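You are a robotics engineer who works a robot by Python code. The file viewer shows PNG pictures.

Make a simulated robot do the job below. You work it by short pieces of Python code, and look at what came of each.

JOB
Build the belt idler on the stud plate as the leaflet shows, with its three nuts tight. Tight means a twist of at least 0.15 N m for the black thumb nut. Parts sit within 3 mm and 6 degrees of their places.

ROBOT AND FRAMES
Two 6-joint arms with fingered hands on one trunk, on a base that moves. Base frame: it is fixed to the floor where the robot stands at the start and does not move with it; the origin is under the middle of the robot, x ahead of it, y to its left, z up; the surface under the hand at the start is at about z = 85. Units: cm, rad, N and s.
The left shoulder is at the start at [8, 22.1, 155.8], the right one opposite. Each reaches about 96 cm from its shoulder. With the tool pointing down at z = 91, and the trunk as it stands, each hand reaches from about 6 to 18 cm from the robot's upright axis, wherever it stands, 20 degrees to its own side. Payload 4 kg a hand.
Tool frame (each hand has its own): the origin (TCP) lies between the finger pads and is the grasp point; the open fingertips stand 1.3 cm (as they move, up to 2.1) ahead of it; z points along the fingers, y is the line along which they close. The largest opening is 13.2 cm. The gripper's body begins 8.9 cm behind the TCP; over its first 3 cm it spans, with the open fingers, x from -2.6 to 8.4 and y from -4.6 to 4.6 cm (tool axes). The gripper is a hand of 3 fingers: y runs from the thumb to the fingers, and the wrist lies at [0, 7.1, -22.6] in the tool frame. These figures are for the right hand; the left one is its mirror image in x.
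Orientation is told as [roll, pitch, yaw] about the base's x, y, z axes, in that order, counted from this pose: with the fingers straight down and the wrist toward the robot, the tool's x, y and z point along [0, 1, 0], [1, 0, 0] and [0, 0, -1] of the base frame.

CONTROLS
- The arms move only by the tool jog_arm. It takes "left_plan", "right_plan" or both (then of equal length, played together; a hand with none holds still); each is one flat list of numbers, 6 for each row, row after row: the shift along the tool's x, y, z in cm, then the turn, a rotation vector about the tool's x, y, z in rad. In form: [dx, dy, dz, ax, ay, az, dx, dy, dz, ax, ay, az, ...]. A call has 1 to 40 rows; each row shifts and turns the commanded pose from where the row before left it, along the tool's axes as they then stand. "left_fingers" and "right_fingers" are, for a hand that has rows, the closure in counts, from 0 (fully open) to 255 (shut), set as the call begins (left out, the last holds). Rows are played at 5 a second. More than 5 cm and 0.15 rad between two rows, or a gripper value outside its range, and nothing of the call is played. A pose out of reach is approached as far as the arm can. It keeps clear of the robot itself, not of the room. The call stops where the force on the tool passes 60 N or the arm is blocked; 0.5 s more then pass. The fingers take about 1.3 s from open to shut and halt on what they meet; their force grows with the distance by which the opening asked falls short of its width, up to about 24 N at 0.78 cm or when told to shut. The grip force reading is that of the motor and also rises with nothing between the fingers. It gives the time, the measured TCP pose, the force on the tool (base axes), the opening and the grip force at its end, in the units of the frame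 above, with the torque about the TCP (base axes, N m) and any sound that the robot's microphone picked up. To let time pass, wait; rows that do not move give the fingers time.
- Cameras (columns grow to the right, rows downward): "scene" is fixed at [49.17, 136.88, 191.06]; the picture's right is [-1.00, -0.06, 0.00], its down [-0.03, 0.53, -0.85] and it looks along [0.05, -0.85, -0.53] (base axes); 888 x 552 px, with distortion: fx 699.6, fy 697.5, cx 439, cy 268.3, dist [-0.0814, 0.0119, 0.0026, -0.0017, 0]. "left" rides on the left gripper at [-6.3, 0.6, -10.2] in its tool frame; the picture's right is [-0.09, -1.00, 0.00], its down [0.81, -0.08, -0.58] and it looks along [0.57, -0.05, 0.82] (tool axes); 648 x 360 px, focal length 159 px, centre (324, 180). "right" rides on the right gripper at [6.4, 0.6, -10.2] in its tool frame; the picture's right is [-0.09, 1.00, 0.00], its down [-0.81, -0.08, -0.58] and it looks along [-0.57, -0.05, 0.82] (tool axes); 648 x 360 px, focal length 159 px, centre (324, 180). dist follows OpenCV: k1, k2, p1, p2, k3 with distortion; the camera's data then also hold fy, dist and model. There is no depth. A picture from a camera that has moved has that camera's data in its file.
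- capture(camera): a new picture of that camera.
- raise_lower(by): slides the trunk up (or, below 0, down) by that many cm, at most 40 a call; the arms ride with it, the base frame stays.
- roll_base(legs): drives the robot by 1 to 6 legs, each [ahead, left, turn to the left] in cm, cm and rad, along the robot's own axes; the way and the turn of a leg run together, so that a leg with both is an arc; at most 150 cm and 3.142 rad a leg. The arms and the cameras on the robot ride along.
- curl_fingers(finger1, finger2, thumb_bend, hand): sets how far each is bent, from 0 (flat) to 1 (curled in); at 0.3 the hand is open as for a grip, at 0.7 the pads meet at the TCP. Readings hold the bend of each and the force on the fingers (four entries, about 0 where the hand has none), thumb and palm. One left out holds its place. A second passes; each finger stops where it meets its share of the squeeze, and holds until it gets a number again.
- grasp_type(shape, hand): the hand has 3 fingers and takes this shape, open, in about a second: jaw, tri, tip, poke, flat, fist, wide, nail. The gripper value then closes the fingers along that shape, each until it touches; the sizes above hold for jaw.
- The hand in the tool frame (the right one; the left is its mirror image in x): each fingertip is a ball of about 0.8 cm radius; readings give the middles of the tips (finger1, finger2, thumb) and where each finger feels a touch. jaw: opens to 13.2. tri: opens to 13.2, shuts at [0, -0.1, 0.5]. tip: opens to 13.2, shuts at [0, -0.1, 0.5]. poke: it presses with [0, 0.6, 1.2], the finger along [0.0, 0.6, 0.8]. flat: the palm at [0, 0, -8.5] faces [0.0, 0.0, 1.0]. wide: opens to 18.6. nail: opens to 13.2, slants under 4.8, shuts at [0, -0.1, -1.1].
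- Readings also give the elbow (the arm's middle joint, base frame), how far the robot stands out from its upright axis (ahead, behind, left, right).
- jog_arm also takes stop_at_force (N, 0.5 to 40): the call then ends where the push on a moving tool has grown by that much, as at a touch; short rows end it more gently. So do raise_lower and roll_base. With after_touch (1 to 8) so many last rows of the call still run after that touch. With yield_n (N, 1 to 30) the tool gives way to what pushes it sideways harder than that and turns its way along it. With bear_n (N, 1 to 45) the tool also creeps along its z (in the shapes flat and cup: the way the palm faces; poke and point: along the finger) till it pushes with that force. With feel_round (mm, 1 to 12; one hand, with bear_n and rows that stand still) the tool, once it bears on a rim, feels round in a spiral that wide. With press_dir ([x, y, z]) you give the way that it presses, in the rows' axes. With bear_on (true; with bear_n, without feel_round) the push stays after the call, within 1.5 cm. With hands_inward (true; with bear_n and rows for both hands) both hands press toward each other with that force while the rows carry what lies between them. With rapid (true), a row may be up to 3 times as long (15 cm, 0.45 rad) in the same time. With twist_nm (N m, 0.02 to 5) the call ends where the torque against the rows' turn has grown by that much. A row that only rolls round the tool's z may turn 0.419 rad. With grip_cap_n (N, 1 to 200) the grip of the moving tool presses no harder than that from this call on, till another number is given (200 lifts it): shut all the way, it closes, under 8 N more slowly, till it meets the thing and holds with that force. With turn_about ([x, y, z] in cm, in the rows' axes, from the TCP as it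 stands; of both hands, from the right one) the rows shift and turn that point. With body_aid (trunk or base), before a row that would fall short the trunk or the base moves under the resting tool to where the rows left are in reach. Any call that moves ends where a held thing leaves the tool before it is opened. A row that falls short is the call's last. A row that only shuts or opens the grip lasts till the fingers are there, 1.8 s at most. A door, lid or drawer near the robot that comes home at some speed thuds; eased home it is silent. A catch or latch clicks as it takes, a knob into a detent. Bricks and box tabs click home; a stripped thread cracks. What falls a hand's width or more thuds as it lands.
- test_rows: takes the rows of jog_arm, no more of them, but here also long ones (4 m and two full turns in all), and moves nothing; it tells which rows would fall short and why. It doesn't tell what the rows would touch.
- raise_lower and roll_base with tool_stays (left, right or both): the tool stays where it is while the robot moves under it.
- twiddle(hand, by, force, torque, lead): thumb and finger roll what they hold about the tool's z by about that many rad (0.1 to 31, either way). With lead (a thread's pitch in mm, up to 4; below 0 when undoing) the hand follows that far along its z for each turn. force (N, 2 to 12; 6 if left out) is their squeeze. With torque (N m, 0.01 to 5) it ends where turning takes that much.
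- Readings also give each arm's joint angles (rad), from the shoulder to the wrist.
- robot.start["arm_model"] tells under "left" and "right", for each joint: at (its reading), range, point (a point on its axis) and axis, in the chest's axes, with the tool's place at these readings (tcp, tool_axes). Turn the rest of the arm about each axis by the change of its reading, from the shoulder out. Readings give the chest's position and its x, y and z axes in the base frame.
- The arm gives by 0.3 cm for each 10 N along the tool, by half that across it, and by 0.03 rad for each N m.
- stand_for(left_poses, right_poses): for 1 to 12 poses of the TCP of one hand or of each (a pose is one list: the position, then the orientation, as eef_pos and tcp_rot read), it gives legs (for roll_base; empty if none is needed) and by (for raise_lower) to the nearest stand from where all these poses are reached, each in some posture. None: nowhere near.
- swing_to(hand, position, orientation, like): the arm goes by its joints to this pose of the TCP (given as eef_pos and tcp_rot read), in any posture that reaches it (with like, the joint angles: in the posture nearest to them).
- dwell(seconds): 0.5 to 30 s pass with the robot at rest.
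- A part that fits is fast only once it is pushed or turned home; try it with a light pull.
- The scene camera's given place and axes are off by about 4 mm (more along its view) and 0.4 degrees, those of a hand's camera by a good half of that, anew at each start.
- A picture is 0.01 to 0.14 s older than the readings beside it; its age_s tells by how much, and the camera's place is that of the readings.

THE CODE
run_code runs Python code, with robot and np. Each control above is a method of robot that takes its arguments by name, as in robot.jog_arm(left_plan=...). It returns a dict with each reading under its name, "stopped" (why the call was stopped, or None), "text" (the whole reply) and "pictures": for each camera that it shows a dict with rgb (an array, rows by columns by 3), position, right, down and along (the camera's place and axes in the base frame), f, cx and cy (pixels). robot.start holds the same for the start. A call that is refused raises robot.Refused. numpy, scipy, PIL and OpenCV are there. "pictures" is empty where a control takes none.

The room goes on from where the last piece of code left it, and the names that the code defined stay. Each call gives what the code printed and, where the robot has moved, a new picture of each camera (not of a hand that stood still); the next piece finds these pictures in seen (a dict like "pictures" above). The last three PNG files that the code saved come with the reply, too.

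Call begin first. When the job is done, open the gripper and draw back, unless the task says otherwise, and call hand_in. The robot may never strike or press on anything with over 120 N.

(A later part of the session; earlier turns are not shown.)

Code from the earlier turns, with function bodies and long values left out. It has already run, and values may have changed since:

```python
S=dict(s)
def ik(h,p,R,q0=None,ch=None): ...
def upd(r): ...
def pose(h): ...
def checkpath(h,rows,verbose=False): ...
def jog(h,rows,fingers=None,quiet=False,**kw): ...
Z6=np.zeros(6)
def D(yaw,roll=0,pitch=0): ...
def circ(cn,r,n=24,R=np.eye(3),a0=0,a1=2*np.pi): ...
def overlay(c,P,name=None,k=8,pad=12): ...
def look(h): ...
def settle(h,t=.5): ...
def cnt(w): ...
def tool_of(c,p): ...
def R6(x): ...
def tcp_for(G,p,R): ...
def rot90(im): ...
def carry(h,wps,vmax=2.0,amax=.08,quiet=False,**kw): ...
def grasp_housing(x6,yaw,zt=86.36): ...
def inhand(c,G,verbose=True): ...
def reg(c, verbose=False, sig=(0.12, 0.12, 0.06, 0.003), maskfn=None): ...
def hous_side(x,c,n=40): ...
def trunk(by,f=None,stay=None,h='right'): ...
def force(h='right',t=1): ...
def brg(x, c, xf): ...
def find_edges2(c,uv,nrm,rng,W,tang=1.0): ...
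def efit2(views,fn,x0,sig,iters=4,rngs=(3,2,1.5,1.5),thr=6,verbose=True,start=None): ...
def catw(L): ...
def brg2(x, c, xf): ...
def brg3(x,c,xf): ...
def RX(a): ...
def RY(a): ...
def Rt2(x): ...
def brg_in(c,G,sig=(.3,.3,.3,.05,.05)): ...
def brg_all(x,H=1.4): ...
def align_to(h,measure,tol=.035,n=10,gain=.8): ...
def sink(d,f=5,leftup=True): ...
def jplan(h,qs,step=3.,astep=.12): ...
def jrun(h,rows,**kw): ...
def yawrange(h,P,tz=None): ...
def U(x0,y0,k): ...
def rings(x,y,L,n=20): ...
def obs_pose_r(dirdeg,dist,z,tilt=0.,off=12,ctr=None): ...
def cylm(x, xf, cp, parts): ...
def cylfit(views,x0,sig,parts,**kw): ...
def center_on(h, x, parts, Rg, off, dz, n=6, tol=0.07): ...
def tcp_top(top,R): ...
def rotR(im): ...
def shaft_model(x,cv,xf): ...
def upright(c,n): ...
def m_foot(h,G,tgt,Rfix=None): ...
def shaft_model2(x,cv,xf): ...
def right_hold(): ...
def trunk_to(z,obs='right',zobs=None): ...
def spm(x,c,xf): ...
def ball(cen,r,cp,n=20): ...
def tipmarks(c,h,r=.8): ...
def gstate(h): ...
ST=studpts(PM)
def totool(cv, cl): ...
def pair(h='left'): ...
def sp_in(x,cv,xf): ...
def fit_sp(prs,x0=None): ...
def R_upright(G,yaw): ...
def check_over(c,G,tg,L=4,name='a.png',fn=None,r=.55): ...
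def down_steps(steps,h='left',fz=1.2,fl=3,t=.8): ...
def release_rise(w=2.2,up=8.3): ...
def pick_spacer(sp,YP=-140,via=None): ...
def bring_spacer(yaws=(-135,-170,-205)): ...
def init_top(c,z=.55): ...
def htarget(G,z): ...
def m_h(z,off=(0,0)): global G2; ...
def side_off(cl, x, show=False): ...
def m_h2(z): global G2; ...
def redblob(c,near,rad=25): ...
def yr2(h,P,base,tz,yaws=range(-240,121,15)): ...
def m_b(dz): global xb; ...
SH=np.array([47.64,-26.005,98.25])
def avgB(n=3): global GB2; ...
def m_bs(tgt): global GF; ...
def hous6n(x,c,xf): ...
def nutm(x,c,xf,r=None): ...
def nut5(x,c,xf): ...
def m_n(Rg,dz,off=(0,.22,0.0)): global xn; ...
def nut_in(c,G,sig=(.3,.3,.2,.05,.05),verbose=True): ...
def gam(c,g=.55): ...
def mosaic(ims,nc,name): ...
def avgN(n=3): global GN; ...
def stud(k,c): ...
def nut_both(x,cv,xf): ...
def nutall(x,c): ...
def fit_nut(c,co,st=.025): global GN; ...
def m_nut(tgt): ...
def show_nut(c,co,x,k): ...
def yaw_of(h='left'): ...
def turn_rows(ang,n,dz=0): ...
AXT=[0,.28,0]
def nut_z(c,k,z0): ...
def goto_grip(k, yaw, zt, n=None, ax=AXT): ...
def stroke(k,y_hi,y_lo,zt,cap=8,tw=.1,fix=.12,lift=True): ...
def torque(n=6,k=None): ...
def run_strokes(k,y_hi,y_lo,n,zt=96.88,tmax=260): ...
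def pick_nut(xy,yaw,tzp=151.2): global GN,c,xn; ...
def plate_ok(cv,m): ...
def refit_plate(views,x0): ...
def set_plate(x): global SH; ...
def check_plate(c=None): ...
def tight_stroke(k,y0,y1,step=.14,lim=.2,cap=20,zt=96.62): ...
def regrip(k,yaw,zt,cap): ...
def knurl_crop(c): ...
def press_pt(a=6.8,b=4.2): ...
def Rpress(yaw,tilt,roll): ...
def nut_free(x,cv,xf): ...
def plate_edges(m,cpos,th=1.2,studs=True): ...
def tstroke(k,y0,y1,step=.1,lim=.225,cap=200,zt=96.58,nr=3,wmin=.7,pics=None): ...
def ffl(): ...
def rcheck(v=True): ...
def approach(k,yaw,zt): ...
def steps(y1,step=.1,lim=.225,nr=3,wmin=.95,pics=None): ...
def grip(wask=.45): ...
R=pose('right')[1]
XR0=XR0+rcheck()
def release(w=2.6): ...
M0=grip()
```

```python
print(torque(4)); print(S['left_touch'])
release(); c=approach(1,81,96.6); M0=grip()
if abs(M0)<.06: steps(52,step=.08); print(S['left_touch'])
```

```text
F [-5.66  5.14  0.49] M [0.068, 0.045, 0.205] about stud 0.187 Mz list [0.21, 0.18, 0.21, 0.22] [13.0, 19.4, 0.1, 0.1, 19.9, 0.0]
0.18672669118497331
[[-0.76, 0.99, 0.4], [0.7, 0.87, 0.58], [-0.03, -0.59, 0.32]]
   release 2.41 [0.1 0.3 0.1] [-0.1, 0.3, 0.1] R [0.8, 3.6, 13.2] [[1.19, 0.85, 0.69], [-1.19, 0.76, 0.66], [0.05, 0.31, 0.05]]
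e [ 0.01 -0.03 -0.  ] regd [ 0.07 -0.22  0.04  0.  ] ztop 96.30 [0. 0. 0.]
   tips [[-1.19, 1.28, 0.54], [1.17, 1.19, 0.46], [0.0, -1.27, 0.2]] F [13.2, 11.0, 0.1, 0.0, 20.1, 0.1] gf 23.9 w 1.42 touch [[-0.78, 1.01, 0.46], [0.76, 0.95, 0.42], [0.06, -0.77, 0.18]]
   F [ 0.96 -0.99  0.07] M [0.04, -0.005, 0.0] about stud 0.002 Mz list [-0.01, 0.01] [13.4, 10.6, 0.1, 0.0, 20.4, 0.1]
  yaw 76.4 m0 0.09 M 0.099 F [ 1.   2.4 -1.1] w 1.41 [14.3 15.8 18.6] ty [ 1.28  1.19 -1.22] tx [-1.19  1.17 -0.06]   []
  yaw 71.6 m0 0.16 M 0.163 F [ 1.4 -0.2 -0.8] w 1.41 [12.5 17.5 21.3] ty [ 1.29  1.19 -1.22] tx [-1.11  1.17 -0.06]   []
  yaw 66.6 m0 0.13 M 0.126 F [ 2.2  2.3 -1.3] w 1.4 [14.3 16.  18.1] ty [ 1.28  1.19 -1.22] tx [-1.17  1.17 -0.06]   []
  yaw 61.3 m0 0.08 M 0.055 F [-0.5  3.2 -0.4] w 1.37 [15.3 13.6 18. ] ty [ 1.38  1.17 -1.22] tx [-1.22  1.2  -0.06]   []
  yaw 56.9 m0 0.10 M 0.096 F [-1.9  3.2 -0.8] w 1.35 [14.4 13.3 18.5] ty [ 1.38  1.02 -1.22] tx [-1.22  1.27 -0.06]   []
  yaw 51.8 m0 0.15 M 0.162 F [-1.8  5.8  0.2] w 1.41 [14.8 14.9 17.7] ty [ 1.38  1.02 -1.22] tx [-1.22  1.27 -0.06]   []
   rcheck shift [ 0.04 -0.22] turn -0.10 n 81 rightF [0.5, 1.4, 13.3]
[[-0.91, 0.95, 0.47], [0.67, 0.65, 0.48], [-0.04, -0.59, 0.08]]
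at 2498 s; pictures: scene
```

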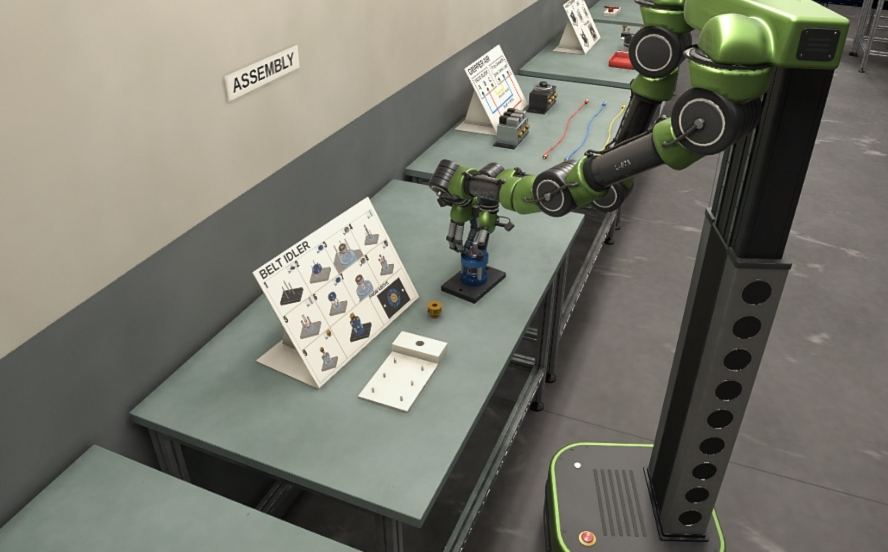

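```python
def meas(nr=3):
    L=[]
    for i in range(nr):
        r=upd(robot.dwell(seconds=.5)); L.append(np.r_[r['left_mean force'],r['left_moment']])
    m=np.array(L).mean(0); R=pose('left')[1]; F=R.T@m[:3]; Mt=R.T@m[3:]
    t=S['left_touch']; cen=np.array(AXT[:2])
    if t and all(x is not None for x in t):
        t=np.array(t)[:,:2]; A=np.c_[2*t,np.ones(3)]; s=np.linalg.solve(A,(t**2).sum(1)); cen=s[:2]; rad=np.sqrt(s[2]+cen@cen)
    else: rad=0
    def about(d): return -(Mt[2]-(d[0]*F[1]-d[1]*F[0])/100)
    return about(AXT),about(cen),F,cen,rad
def steps2(y1,step=.07,lim=.225,nr=3,fx=6.,wmin=1.0):
    y0=yaw_of(); y0=y1+((y0-y1+180)%360-180)
    n=max(1,int(round(np.radians(y0-y1)/step))); step=np.radians(y0-y1)/n; best=0; F=meas(1)[2]; sx=0
    for i in range(n):
        dx=float(np.clip((F[0]-fx*min(1,(i+1)/2))*.013,-.06,.06))
        if abs(sx+dx)>.3: dx=0
        sx+=dx
        r=jog('left',[[dx,0,0,0,0,step/2],[0,0,0,0,0,step/2],Z6],turn_about=AXT,quiet=True)
        M,M2,F,cen,rad=meas(nr); best=max(best,min(M,M2)); tp=np.array(S['left_fingertips'])
        print('  yaw %.1f M %.3f Mc %.3f'%(yaw_of(),M,M2),'Ft',np.round(F,1),'cen',cen.round(2),'r %.2f'%rad,'w',S['left_gripper_width'],ffl(),'ty',tp[:,1],'sx %.2f'%sx,r['stopped'] or '', [l for l in r['text'].split('\n') if 'heard' in l] or '')
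        if min(M,M2)>lim or S['left_gripper_width']<wmin or tp[:2,1].min()<.95 or np.linalg.norm(F[:2])>12: break
    rcheck(); return best
XR0=XR0+rcheck()
release(); c=approach(1,80,96.58); M0=grip()
if abs(M0)<.06: steps2(52)
```

```text
rcheck shift [ 0.04 -0.22] turn -0.11 n 76 rightF [0.5, 1.4, 13.3]
   release 2.58 [0. 0. 0.] [-1.2, 0.3, -0.1] R [0.3, 3.2, 12.5] [[1.19, 0.85, 0.69], [-1.19, 0.76, 0.66], [0.05, 0.31, 0.05]]
e [0.   0.06 0.04] regd [ 0.16 -0.2  -0.04 -0.  ] ztop 96.34 [0.  0.1 0.1]
   tips [[-1.23, 1.43, 0.43], [1.24, 1.23, 0.51], [0.02, -1.15, 0.28]] F [8.1, 8.4, 0.1, 0.0, 13.6, 0.0] gf 15.8 w 1.19 touch [[-0.65, 1.0, 0.49], [0.71, 1.01, 0.52], [-0.05, -0.63, 0.32]]
   F [-0.26  0.16  0.09] M [0.015, -0.015, 0.03] about stud 0.029 Mz list [0.03, 0.03] [8.1, 8.3, 0.1, 0.1, 13.5, 0.0]
  yaw 76.4 M 0.076 Mc 0.073 Ft [ 1.7 -1.   0. ] cen [0.13 0.35] r 0.98 w 1.2 [11.4 15.2 20.7] ty [ 1.38  1.23 -1.15] sx -0.04  
  yaw 72.2 M 0.108 Mc 0.107 Ft [-0.6 -1.3 -0. ] cen [0.08 0.24] r 1.00 w 1.25 [11.3 16.4 22.4] ty [ 1.24  1.26 -1.15] sx -0.09  
  yaw 68.2 M 0.137 Mc 0.134 Ft [ 2.5  0.5 -0.1] cen [0.06 0.38] r 0.95 w 1.26 [ 9.8 19.8 22.2] ty [ 1.24  1.26 -1.15] sx -0.15  
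  yaw 64.3 M 0.170 Mc 0.166 Ft [ 5.5 -0.5  0.1] cen [0.09 0.3 ] r 1.02 w 1.24 [ 8.9 22.  23.3] ty [ 1.24  1.26 -1.15] sx -0.20  
  yaw 60.4 M 0.199 Mc 0.193 Ft [ 4.6  0.3 -0.1] cen [-0.03  0.37] r 0.99 w 1.23 [10.9 21.4 22.2] ty [ 1.29  1.26 -1.15] sx -0.20  
  yaw 56.2 M 0.169 Mc 0.161 Ft [ 5.8 -1.1 -0.5] cen [0.01 0.38] r 1.01 w 1.22 [11.5 21.1 22.7] ty [ 1.31  1.2  -1.15] sx -0.22  
  yaw 52.1 M 0.075 Mc 0.064 Ft [ 8.8  0.4 -1.1] cen [-0.03  0.37] r 0.99 w 1.25 [12.5 19.8 20.1] ty [ 1.36  1.2  -1.15] sx -0.22  
   rcheck shift [0. 0.] turn -0.02 n 78 rightF [1.6, 2.0, 12.1]
at 2525 s; pictures: scene
```

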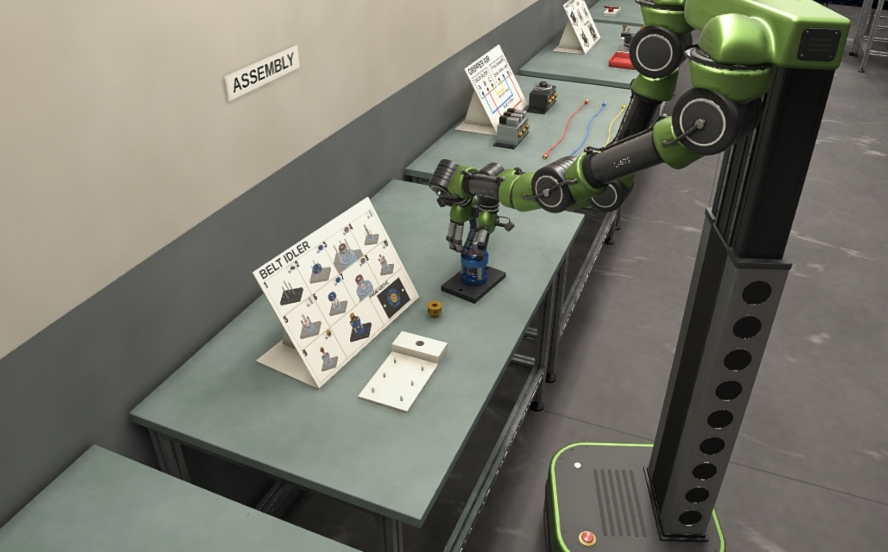

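```python
release(); c=approach(1,78,96.55); M0=grip(.35)
if abs(M0)<.06: steps2(52,fx=7)
```

```text
release 2.53 [0.1 0.  0. ] [1.3, 1.1, 2.5] R [-0.5, 0.0, 10.0] [[1.2, 1.09, 0.73], [-1.17, 1.11, 0.8], [-0.02, 0.24, -0.06]]
e [ 0.02 -0.03  0.04] regd [ 0.07 -0.15  0.    0.  ] ztop 96.44 [0.  0.1 0. ]
   tips [[-1.17, 1.11, 0.49], [1.26, 1.09, 0.34], [-0.02, -1.17, 0.29]] F [12.9, 9.0, 0.0, 0.0, 19.0, 0.0] gf 20.6 w 1.03 touch [[-0.8, 0.91, 0.45], [0.8, 0.86, 0.39], [-0.09, -0.62, 0.26]]
   F [ 1.42 -3.49 -0.08] M [0.015, -0.015, -0.01] about stud -0.006 Mz list [-0.03, 0.01] [12.9, 8.9, 0.0, 0.1, 18.9, 0.0]
  yaw 74.3 M 0.047 Mc 0.049 Ft [-1.8 -1.9 -0. ] cen [0.05 0.34] r 1.01 w 0.91 [10.9  9.3 15.8] ty [ 1.11  1.21 -1.17] sx -0.06  
   rcheck shift [-0.   -0.02] turn -0.02 n 76 rightF [0.2, 3.4, 14.0]
at 2538 s; pictures: scene, left
```

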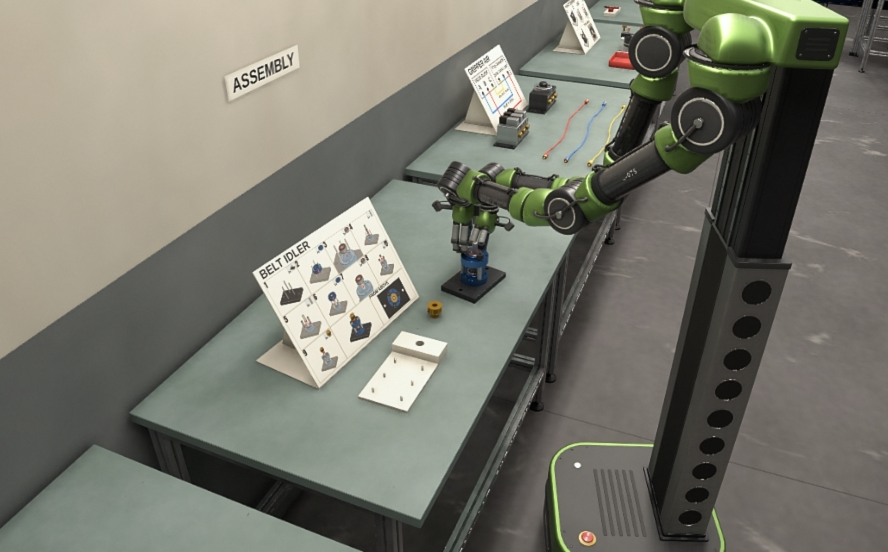

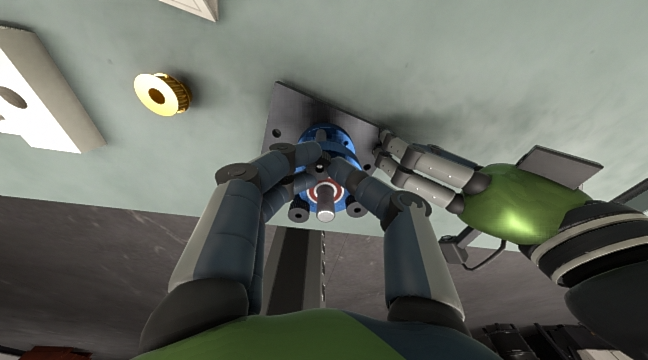

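```python
release(); c=approach(1,79,96.58); M0=grip(.48)
if abs(M0)<.06: steps2(52,fx=7)
```

```text
release 2.77 [0.1 0.  0.1] [0.1, -0.6, 0.0] R [0.1, 3.1, 13.6] [[1.22, 0.83, 0.78], [-1.15, 0.72, 0.7], [0.03, 0.29, 0.14]]
e [-0.06 -0.04 -0.02] regd [ 0.13 -0.17  0.09  0.  ] ztop 96.32 [0.  0.1 0. ]
   tips [[-1.2, 1.39, 0.52], [1.21, 1.1, 0.36], [-0.03, -1.2, 0.17]] F [12.6, 11.4, 0.0, 0.1, 21.4, 0.0] gf 24.0 w 1.37 touch [[-0.79, 0.98, 0.47], [0.7, 0.94, 0.48], [0.02, -0.62, 0.23]]
   F [-1.44 -0.94 -0.24] M [0.035, -0.005, -0.01] about stud -0.013 Mz list [0.0, -0.02] [12.6, 11.4, 0.0, 0.0, 21.4, 0.1]
  yaw 75.6 M 0.086 Mc 0.085 Ft [ 2.8 -1.3  0. ] cen [-0.06  0.32] r 0.98 w 1.37 [13.1 15.4 21.6] ty [ 1.42  1.1  -1.2 ] sx -0.03  
  yaw 71.8 M 0.143 Mc 0.138 Ft [ 3.2  0.4 -0.1] cen [-0.1   0.37] r 0.93 w 1.35 [13.6 19.  20.8] ty [ 1.34  1.1  -1.2 ] sx -0.08  
  yaw 68.0 M 0.187 Mc 0.186 Ft [ 5.5 -0.2 -0.3] cen [0.02 0.24] r 0.99 w 1.33 [13.9 23.5 20.9] ty [ 1.32  1.09 -1.2 ] sx -0.13  
  yaw 64.1 M 0.197 Mc 0.195 Ft [ 5.4 -0.6  0. ] cen [-0.06  0.28] r 1.00 w 1.28 [13.7 24.3 21.4] ty [ 1.32  1.09 -1.32] sx -0.15  
  yaw 60.4 M 0.230 Mc 0.228 Ft [ 5.3 -1.4 -0.1] cen [-0.04  0.3 ] r 0.99 w 1.28 [13.7 24.4 21.8] ty [ 1.32  1.09 -1.32] sx -0.17  
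   rcheck shift [ 0.01 -0.01] turn -0.05 n 71 rightF [2.2, 3.9, 13.2]
at 2560 s; pictures: scene, left
```

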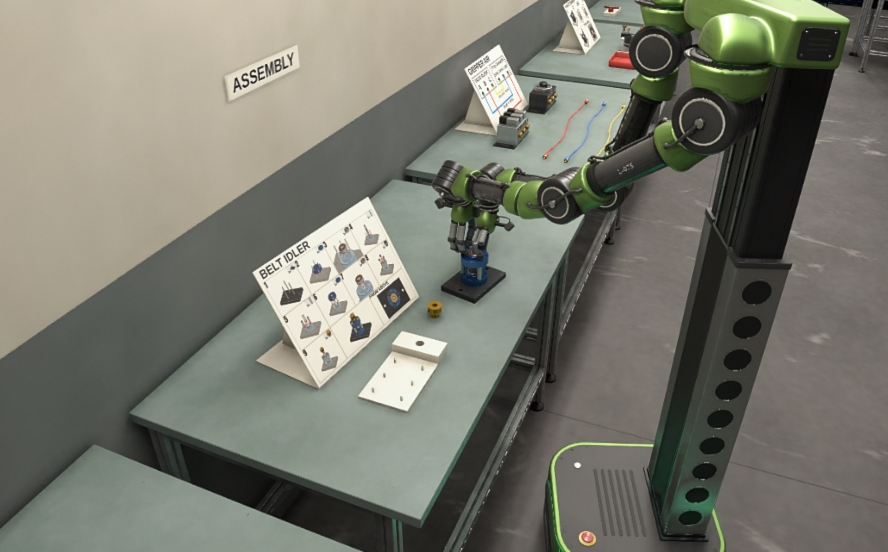

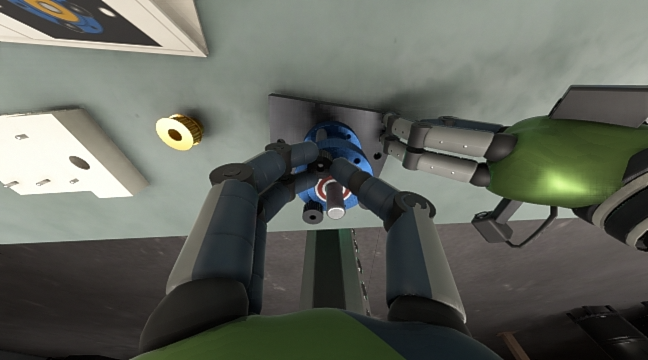

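```python
print(meas(4)[:3])
release()
goto_grip(1,yaw_of(),100.5,n=4)
goto_grip(2,69,100.5,n=6); c=reg(settle('left')); print(c['regd'],tool_of(c,np.r_[ST[2][:2],100.5])-AXT)
goto_grip(2,69,97.8,n=4); c=reg(settle('left')); print(c['regd'],nut_z(c,2,96.42),tool_of(c,np.r_[ST[2][:2],97.8])-AXT, ffl())
P=np.vstack([circ(np.r_[ST[k][:2],96.4],1.0,16)[0] for k in range(3)]+[circ(SH,.75,12)[0]])
overlay(c,P,'a.png',k=6,pad=40)
```

```text
(np.float64(0.21389934579121764), np.float64(0.21192871121817602), array([ 5.47, -1.41, -0.28]))
   release 2.65 [0.1 0.  0.1] [-0.4, 0.2, 0.4] R [1.3, 2.6, 13.4] [[1.22, 0.83, 0.78], [-1.15, 0.72, 0.7], [0.03, 0.29, 0.14]]
[ 0.03 -0.13  0.07 -0.  ] [-0.18 -0.05 -0.24]
[ 0.16 -0.21  0.04  0.  ] 96.38472041045323 [0.13 0.2  0.14] [0.1 0.  0. ]
at 2571 s; pictures: scene, left, a.png
```

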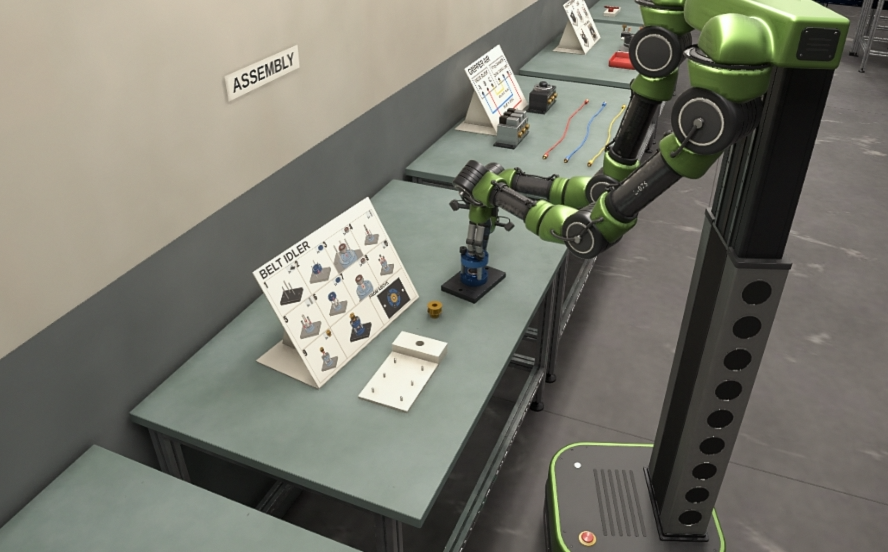

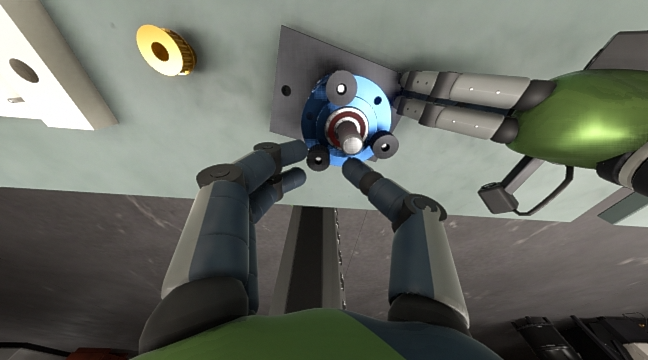

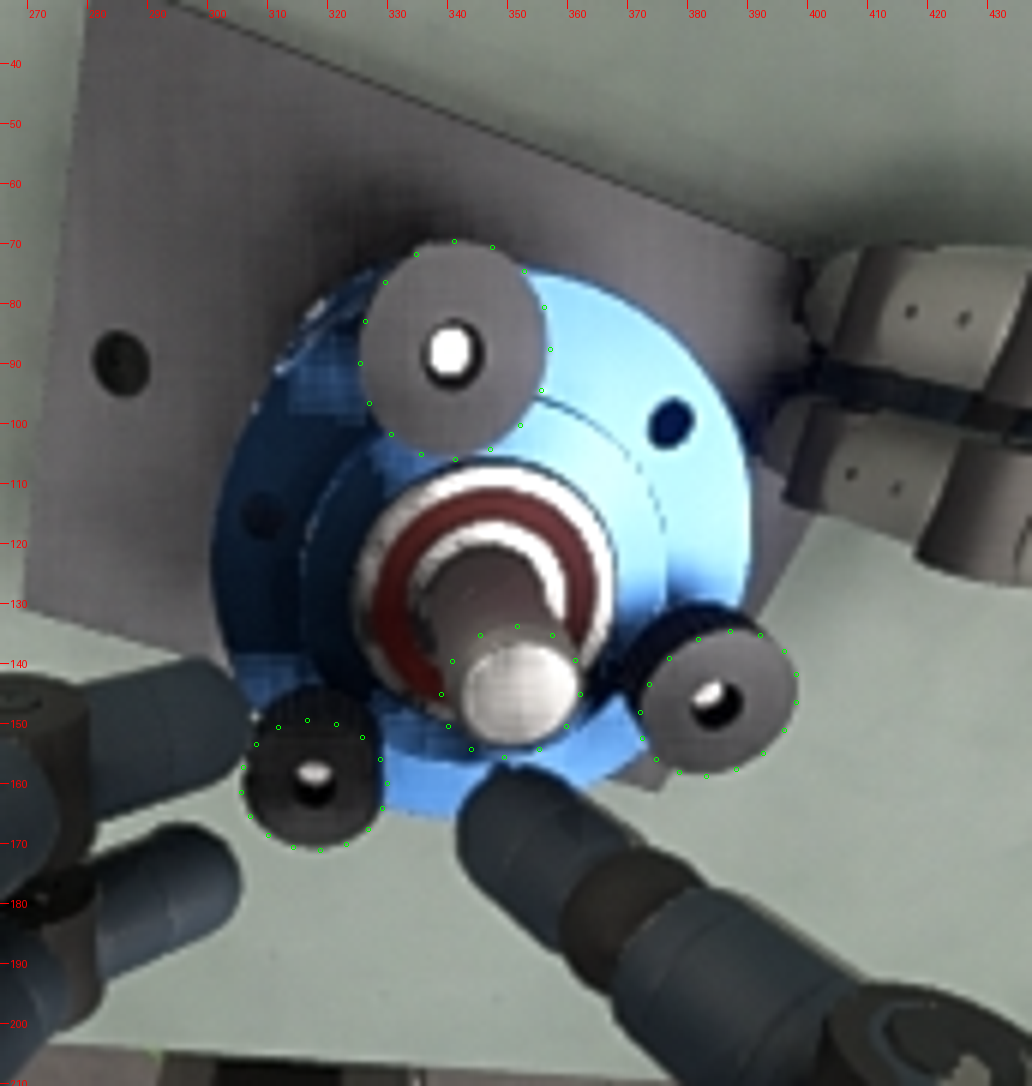

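```python
c=approach(2,68,96.58); M0=grip(.48)
if abs(M0)<.06: steps2(40,fx=6,lim=.215)
```

```text
e [ 0.01 -0.04  0.01] regd [ 0.12 -0.1   0.05 -0.  ] ztop 96.35 [0.1 0.  0.1]
   tips [[-1.21, 1.23, 0.43], [1.21, 1.28, 0.41], [0.03, -1.29, 0.24]] F [12.8, 12.9, 0.0, 0.1, 21.1, 0.0] gf 22.8 w 1.21 touch [[-0.68, 1.01, 0.53], [0.7, 1.0, 0.5], [-0.05, -0.69, 0.26]]
   F [-0.95 -1.62 -0.16] M [0.05, -0.02, 0.025] about stud 0.024 Mz list [0.02, 0.03] [12.7, 12.8, 0.1, 0.0, 21.0, 0.1]
  yaw 64.0 M 0.061 Mc 0.061 Ft [ 0.9 -2.5 -0.2] cen [0.   0.26] r 0.95 w 1.2 [11.  15.1 22. ] ty [ 1.21  1.28 -1.29] sx -0.03  
  yaw 59.9 M 0.094 Mc 0.094 Ft [ 2.5 -0.1  0.2] cen [0.06 0.26] r 0.99 w 1.17 [ 9.9 17.1 20.7] ty [ 1.13  1.35 -1.29] sx -0.09  
  yaw 56.0 M 0.165 Mc 0.165 Ft [-0.7 -1.1  0.1] cen [-0.03  0.16] r 1.04 w 1.17 [10.4 16.8 21.1] ty [ 1.13  1.18 -1.29] sx -0.14  
  yaw 52.0 M 0.167 Mc 0.168 Ft [ 2.7 -0.9 -0. ] cen [0.02 0.21] r 1.02 w 1.17 [10.2 17.7 20.6] ty [ 1.13  1.23 -1.29] sx -0.20  
  yaw 47.8 M 0.090 Mc 0.093 Ft [ 5.1 -2.4  0.1] cen [-0.05  0.22] r 0.99 w 1.17 [11.2 15.9 19.7] ty [ 1.13  1.09 -1.29] sx -0.24  
  yaw 44.2 M 0.107 Mc 0.114 Ft [ 5.1 -3.  -0.1] cen [-0.13  0.2 ] r 0.99 w 1.17 [11.6 14.6 19.7] ty [ 1.31  0.99 -1.29] sx -0.25  
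  yaw 40.0 M 0.140 Mc 0.145 Ft [ 6.9 -3.7 -0.8] cen [-0.15  0.26] r 0.96 w 1.17 [11.6 16.8 20.7] ty [ 1.32  0.99 -1.29] sx -0.27  
   rcheck shift [ 0.01 -0.02] turn -0.06 n 73 rightF [2.1, 2.5, 12.4]
at 2594 s; pictures: scene, left
```

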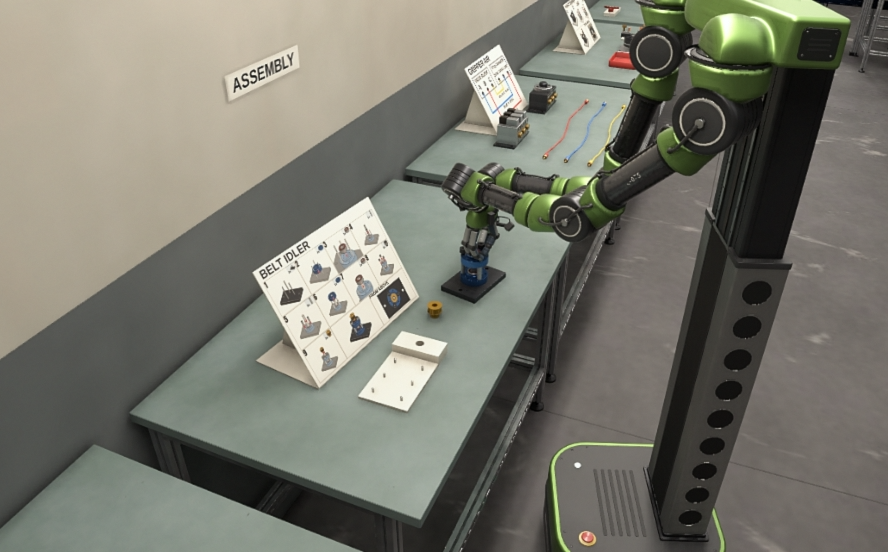

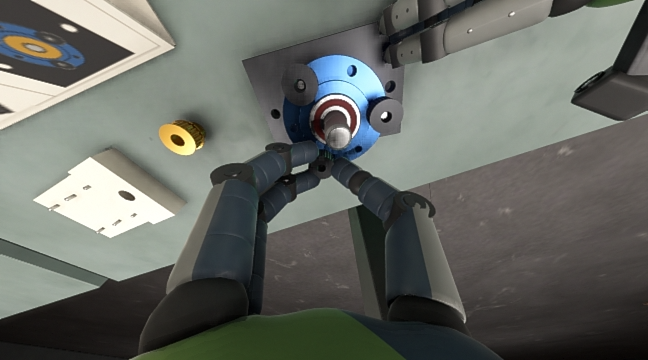

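```python
def preload(fx=4.5,nmax=4):
    for i in range(nmax):
        F=meas(1)[2]
        if F[0]>fx-1: break
        jog('left',[[float(np.clip((F[0]-fx)*.015,-.08,0)),0,0,0,0,0],Z6],quiet=True)
    print('   preload',F.round(1))
release(); c=approach(2,69,96.56); M0=grip(.5)
if abs(M0)<.06: preload(); steps2(46,fx=7,lim=.215)
```

```text
release 2.47 [0.1 0.  0.1] [-0.4, 0.6, 0.6] R [1.2, 2.5, 14.1] [[1.2, 0.83, 0.66], [-1.17, 0.9, 0.7], [-0.04, 0.35, 0.16]]
e [0.06 0.04 0.03] regd [ 0.03 -0.01  0.03 -0.  ] ztop 96.36 [0.1 0.  0. ]
   tips [[-1.22, 1.28, 0.46], [1.29, 1.33, 0.3], [0.06, -1.26, 0.34]] F [9.7, 7.9, 0.0, 0.1, 13.9, 0.0] gf 16.8 w 1.3 touch [[-0.64, 1.07, 0.47], [0.67, 0.97, 0.39], [0.1, -0.68, 0.28]]
   F [0.42 0.46 0.05] M [0.02, -0.015, 0.015] about stud 0.016 Mz list [0.01, 0.02] [9.7, 7.9, 0.0, 0.1, 14.0, 0.0]
   preload [ 2.5  0.7 -0.1]
  yaw 65.7 M 0.057 Mc 0.057 Ft [ 2.7  1.6 -0.2] cen [0.14 0.32] r 0.96 w 1.26 [12.9 15.8 19.1] ty [ 1.12  1.24 -1.26] sx 0.03  
  yaw 61.5 M 0.088 Mc 0.087 Ft [ 4.8 -0.7  0.1] cen [0.15 0.24] r 1.00 w 1.26 [ 9.6 16.2 19.7] ty [ 1.12  1.24 -1.26] sx -0.03  
  yaw 58.0 M 0.126 Mc 0.126 Ft [ 5.7 -1.6 -0.1] cen [0.1  0.22] r 0.97 w 1.27 [ 8.4 18.2 21. ] ty [ 1.12  1.32 -1.26] sx -0.06  
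  yaw 54.3 M 0.166 Mc 0.165 Ft [ 5.6 -2.2 -0.1] cen [0.14 0.21] r 0.95 w 1.26 [ 8.2 19.3 22.3] ty [ 1.12  1.32 -1.26] sx -0.07  
  yaw 50.2 M 0.215 Mc 0.215 Ft [ 6.1 -2.9  0. ] cen [0.08 0.21] r 0.98 w 1.26 [ 7.6 20.6 23.2] ty [ 1.12  1.32 -1.26] sx -0.09  
  yaw 46.5 M 0.196 Mc 0.194 Ft [ 4.1 -1.6 -0.1] cen [0.09 0.26] r 0.99 w 1.22 [ 7.9 19.9 21.9] ty [ 1.06  1.32 -1.26] sx -0.10  
   rcheck shift [ 0.01 -0.01] turn -0.07 n 82 rightF [0.8, 3.2, 13.8]
at 2623 s; pictures: scene, left
```

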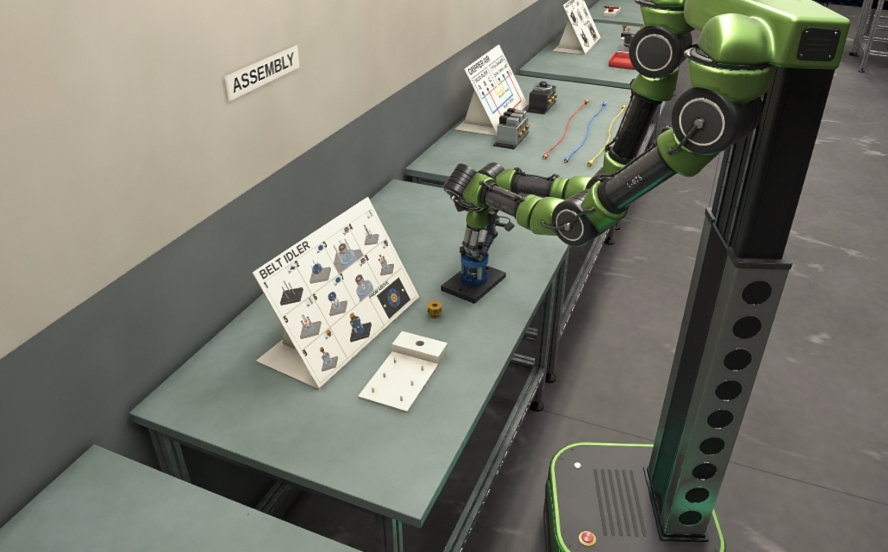

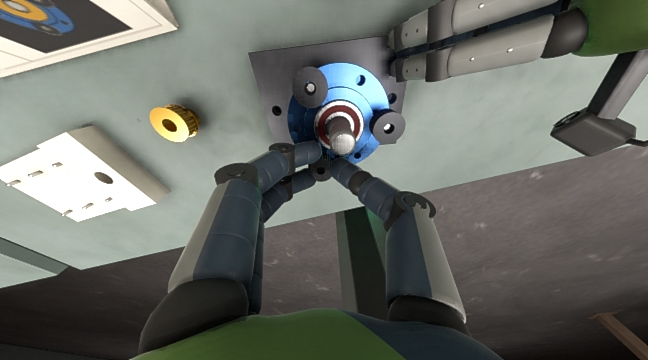

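```python
release()
goto_grip(2,yaw_of(),101,n=4)
carry('left',[([48,-18,106],D(70))],vmax=3)
carry('left',[([48,-4,106],D(90))],vmax=3)
cP1=settle('left')
print(S['left_joint angles'])
q0=np.array(S['left_joint angles'])
qT,e,m=ik('left',np.array([48,-4,106.]),D(-175),[0,.4,0,1.2,-.6,-1.3,-2]); print(qT,e,m)
```

```text
release 2.52 [0.  0.1 0.1] [-0.4, 0.0, -0.1] R [0.9, 3.5, 13.8] [[1.2, 0.83, 0.66], [-1.17, 0.9, 0.7], [-0.04, 0.35, 0.16]]
left t 2630.2 pos [ 48.13 -17.95 106.16] rot [-0.001, 0.002, 1.224] F [0.3, -0.3, 0.1] M [0.03, 0.0, 0.0] w 2.52 gf 0.0 stop None
left t 2632.2 pos [ 47.86  -4.03 105.85] rot [0.001, -0.002, 1.57] F [0.5, 0.2, -0.3] M [0.03, 0.0, -0.01] w 2.52 gf 0.1 stop None
[-0.443, 0.227, 0.0, 1.833, 0.621, -1.691, 2.211]
[-0.67  0.19  0.    1.88 -0.46 -1.54 -2.49] 1.8852314101704195e-12 0.4718812667579133
at 2633 s; pictures: scene, left
```

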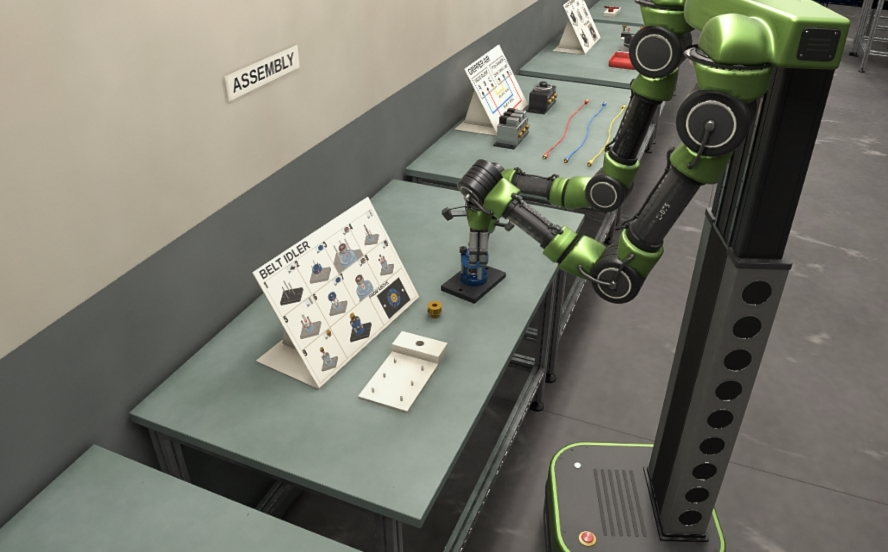

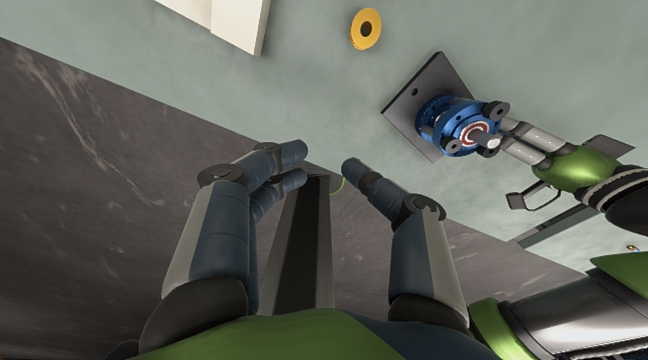

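```python
rows,pts=jplan('left',[(q0+qT)/2,qT]); P=np.array([p for p,R in pts]); print(len(rows),P.min(0),P.max(0),checkpath('left',rows))
if P[:,2].min()>101 and P[:,0].max()<62 and P[:,1].min()>-13:
    jrun('left',rows); print(S['left_joint angles']); rcheck()
```

```text
42 [ 48.15 -15.14 105.77] [ 59.54  -3.71 112.94] (np.float64(0.0), np.float64(0.32), array([-0.67,  0.19,  0.  ,  1.87, -0.46, -1.53, -2.49]))
at 2633 s; pictures: none, as the robot has not moved
```

```python
jrun('left',rows); print(S['left_joint angles']); rcheck()
cP2=settle('left')
carry('left',[(np.r_[ST[0][:2],103],D(-172))],vmax=3)
goto_grip(0,-172,100.5,n=3); c=reg(settle('left')); print(c['regd'],tool_of(c,np.r_[ST[0][:2],100.5])-AXT)
goto_grip(0,-172,98.0,n=4); c=reg(settle('left')); print(c['regd'],nut_z(c,0,96.42),tool_of(c,np.r_[ST[0][:2],98.0])-AXT, ffl())
P=np.vstack([circ(np.r_[ST[k][:2],96.4],1.0,16)[0] for k in range(3)]+[circ(SH,.75,12)[0]])
overlay(c,P,'a.png',k=6,pad=40)
```

```text
left t 2641.3 pos [ 48.17  -6.68 105.83] rot [0.169, -0.054, -2.897] F [0.1, 0.9, 0.2] M [-0.04, 0.0, -0.02] w 2.52 gf 0.1 stop None
left t 2642.3 pos [ 48.28  -4.22 105.78] rot [0.003, -0.005, -3.056] F [-0.1, 0.1, 0.0] M [0.0, 0.03, -0.02] w 2.52 gf 0.0 stop None
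[-0.675, 0.192, 0.0, 1.881, -0.456, -1.532, -2.489]
   rcheck shift [ 0.01 -0.03] turn -0.11 n 83 rightF [1.4, 0.9, 13.3]
left t 2645.5 pos [ 47.03 -26.28 103.06] rot [-0.004, 0.004, -3.004] F [0.4, -0.3, 0.0] M [-0.02, 0.01, 0.03] w 2.52 gf 0.1 stop None
[ 0.13 -0.2   0.01  0.  ] [-0.02 -0.08  0.15]
[ 0.16 -0.24  0.08  0.  ] 96.44959661807667 [ 0.09  0.17 -0.09] [0.  0.1 0.1]
at 2649 s; pictures: scene, left, a.png
```

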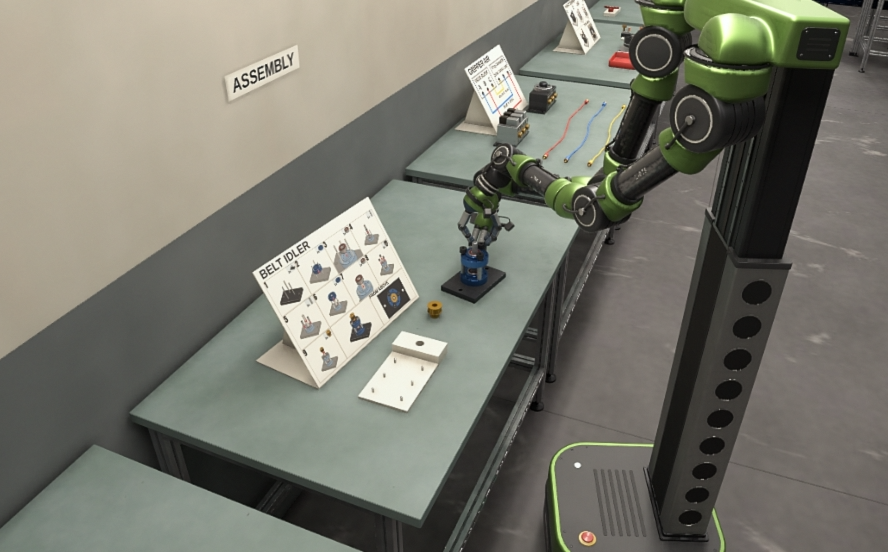

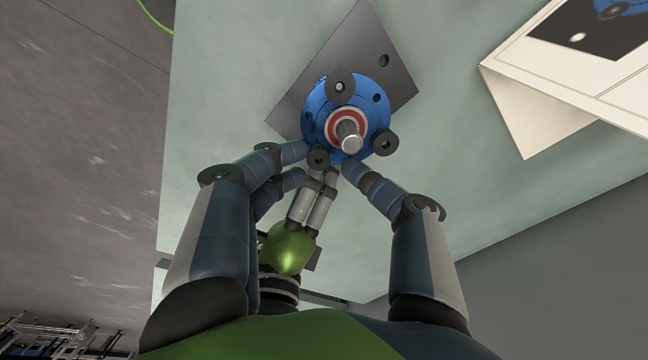

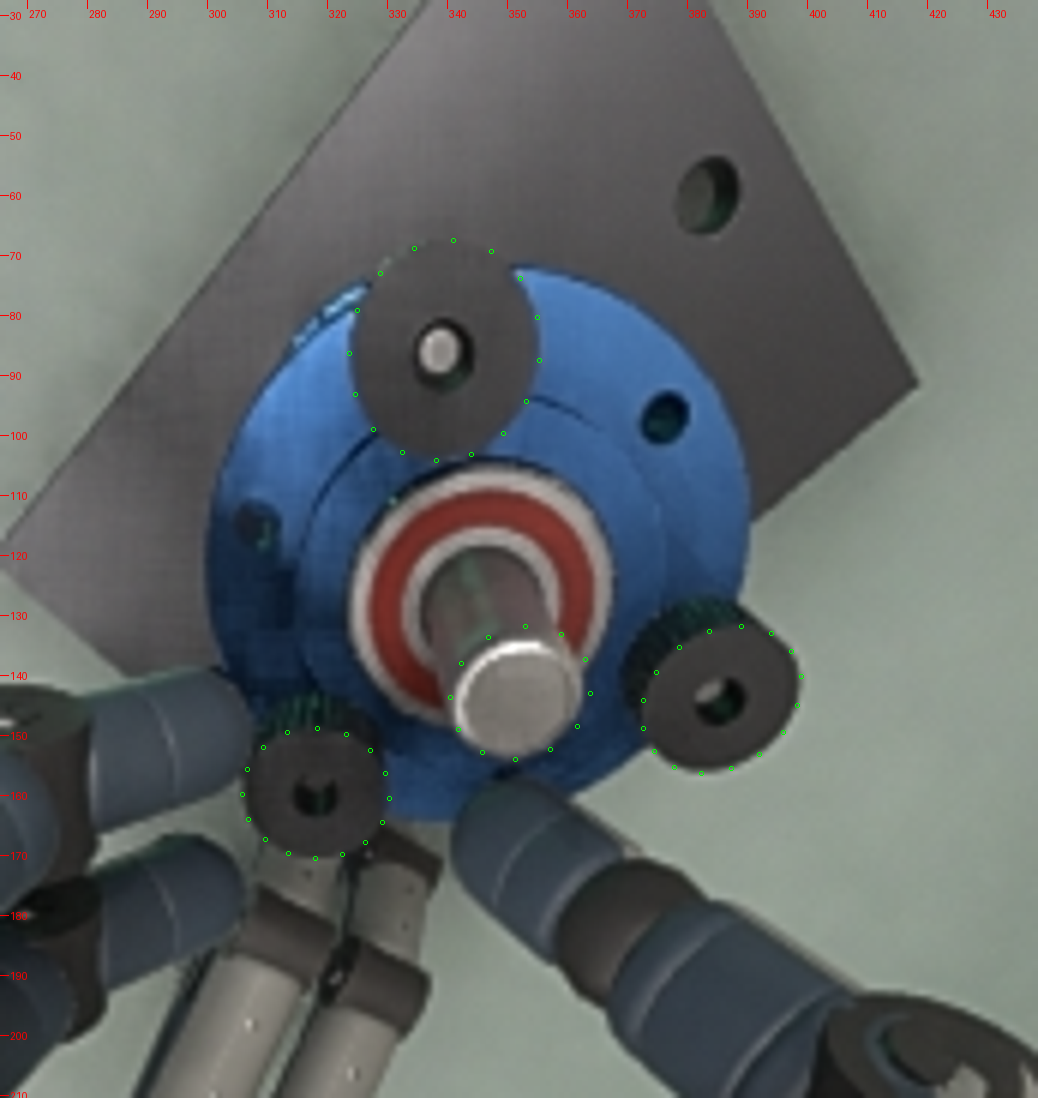

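```python
c=approach(0,-171,96.56); M0=grip(.5)
if abs(M0)<.06: preload(); steps2(-199,fx=7,lim=.215)
```

```text
e [ 0.06 -0.05  0.04] regd [ 0.14 -0.35 -0.06  0.  ] ztop 96.40 [0. 0. 0.]
   tips [[-1.21, 1.21, 0.48], [1.19, 1.29, 0.34], [-0.02, -1.3, 0.23]] F [11.5, 10.6, 0.0, 0.1, 20.1, 0.0] gf 23.8 w 1.37 touch [[-0.76, 0.84, 0.48], [0.71, 0.9, 0.37], [-0.06, -0.7, 0.28]]
   F [ 1.32 -1.82 -0.84] M [-0.005, 0.04, -0.015] about stud -0.020 Mz list [0.0, -0.03] [12.3, 11.0, 0.0, 0.0, 20.4, 0.1]
   preload [ 3.4 -1.5  2. ]
  yaw -174.6 M 0.060 Mc 0.063 Ft [ 3.8 -1.5  3.2] cen [-0.03  0.2 ] r 0.99 w 1.39 [11.8 14.6 20. ] ty [ 1.12  1.12 -1.4 ] sx -0.00  
  yaw -178.6 M 0.092 Mc 0.093 Ft [ 6.  -1.9  4.6] cen [0.11 0.19] r 1.00 w 1.36 [11.9 19.4 20.3] ty [ 1.02  1.12 -1.4 ] sx -0.04  
  yaw 177.3 M 0.138 Mc 0.138 Ft [ 3.6 -0.7  4.4] cen [0.09 0.23] r 0.99 w 1.35 [11.4 19.4 19.5] ty [ 1.14  1.13 -1.4 ] sx -0.06  
  yaw 173.2 M 0.118 Mc 0.120 Ft [ 4.8 -0.8  2.3] cen [0.15 0.18] r 0.93 w 1.34 [ 9.1 18.7 21. ] ty [ 1.04  1.13 -1.4 ] sx -0.10  
  yaw 169.3 M 0.131 Mc 0.134 Ft [ 3.8 -0.4  2.5] cen [0.16 0.14] r 0.93 w 1.34 [ 9.1 18.8 21.1] ty [ 1.04  1.13 -1.4 ] sx -0.13  
  yaw 165.6 M 0.137 Mc 0.139 Ft [ 3.9 -0.9  2.1] cen [0.11 0.17] r 0.96 w 1.3 [ 8.1 19.4 21.3] ty [ 1.08  1.13 -1.4 ] sx -0.17  
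  yaw 161.2 M 0.130 Mc 0.131 Ft [ 5.6 -2.1  3.2] cen [0.15 0.17] r 0.95 w 1.3 [ 6.8 19.5 21.4] ty [ 1.08  1.13 -1.4 ] sx -0.21  
   rcheck shift [-0.04  0.04] turn -0.01 n 81 rightF [-0.5, 4.3, 14.0]
at 2676 s; pictures: scene, left
```

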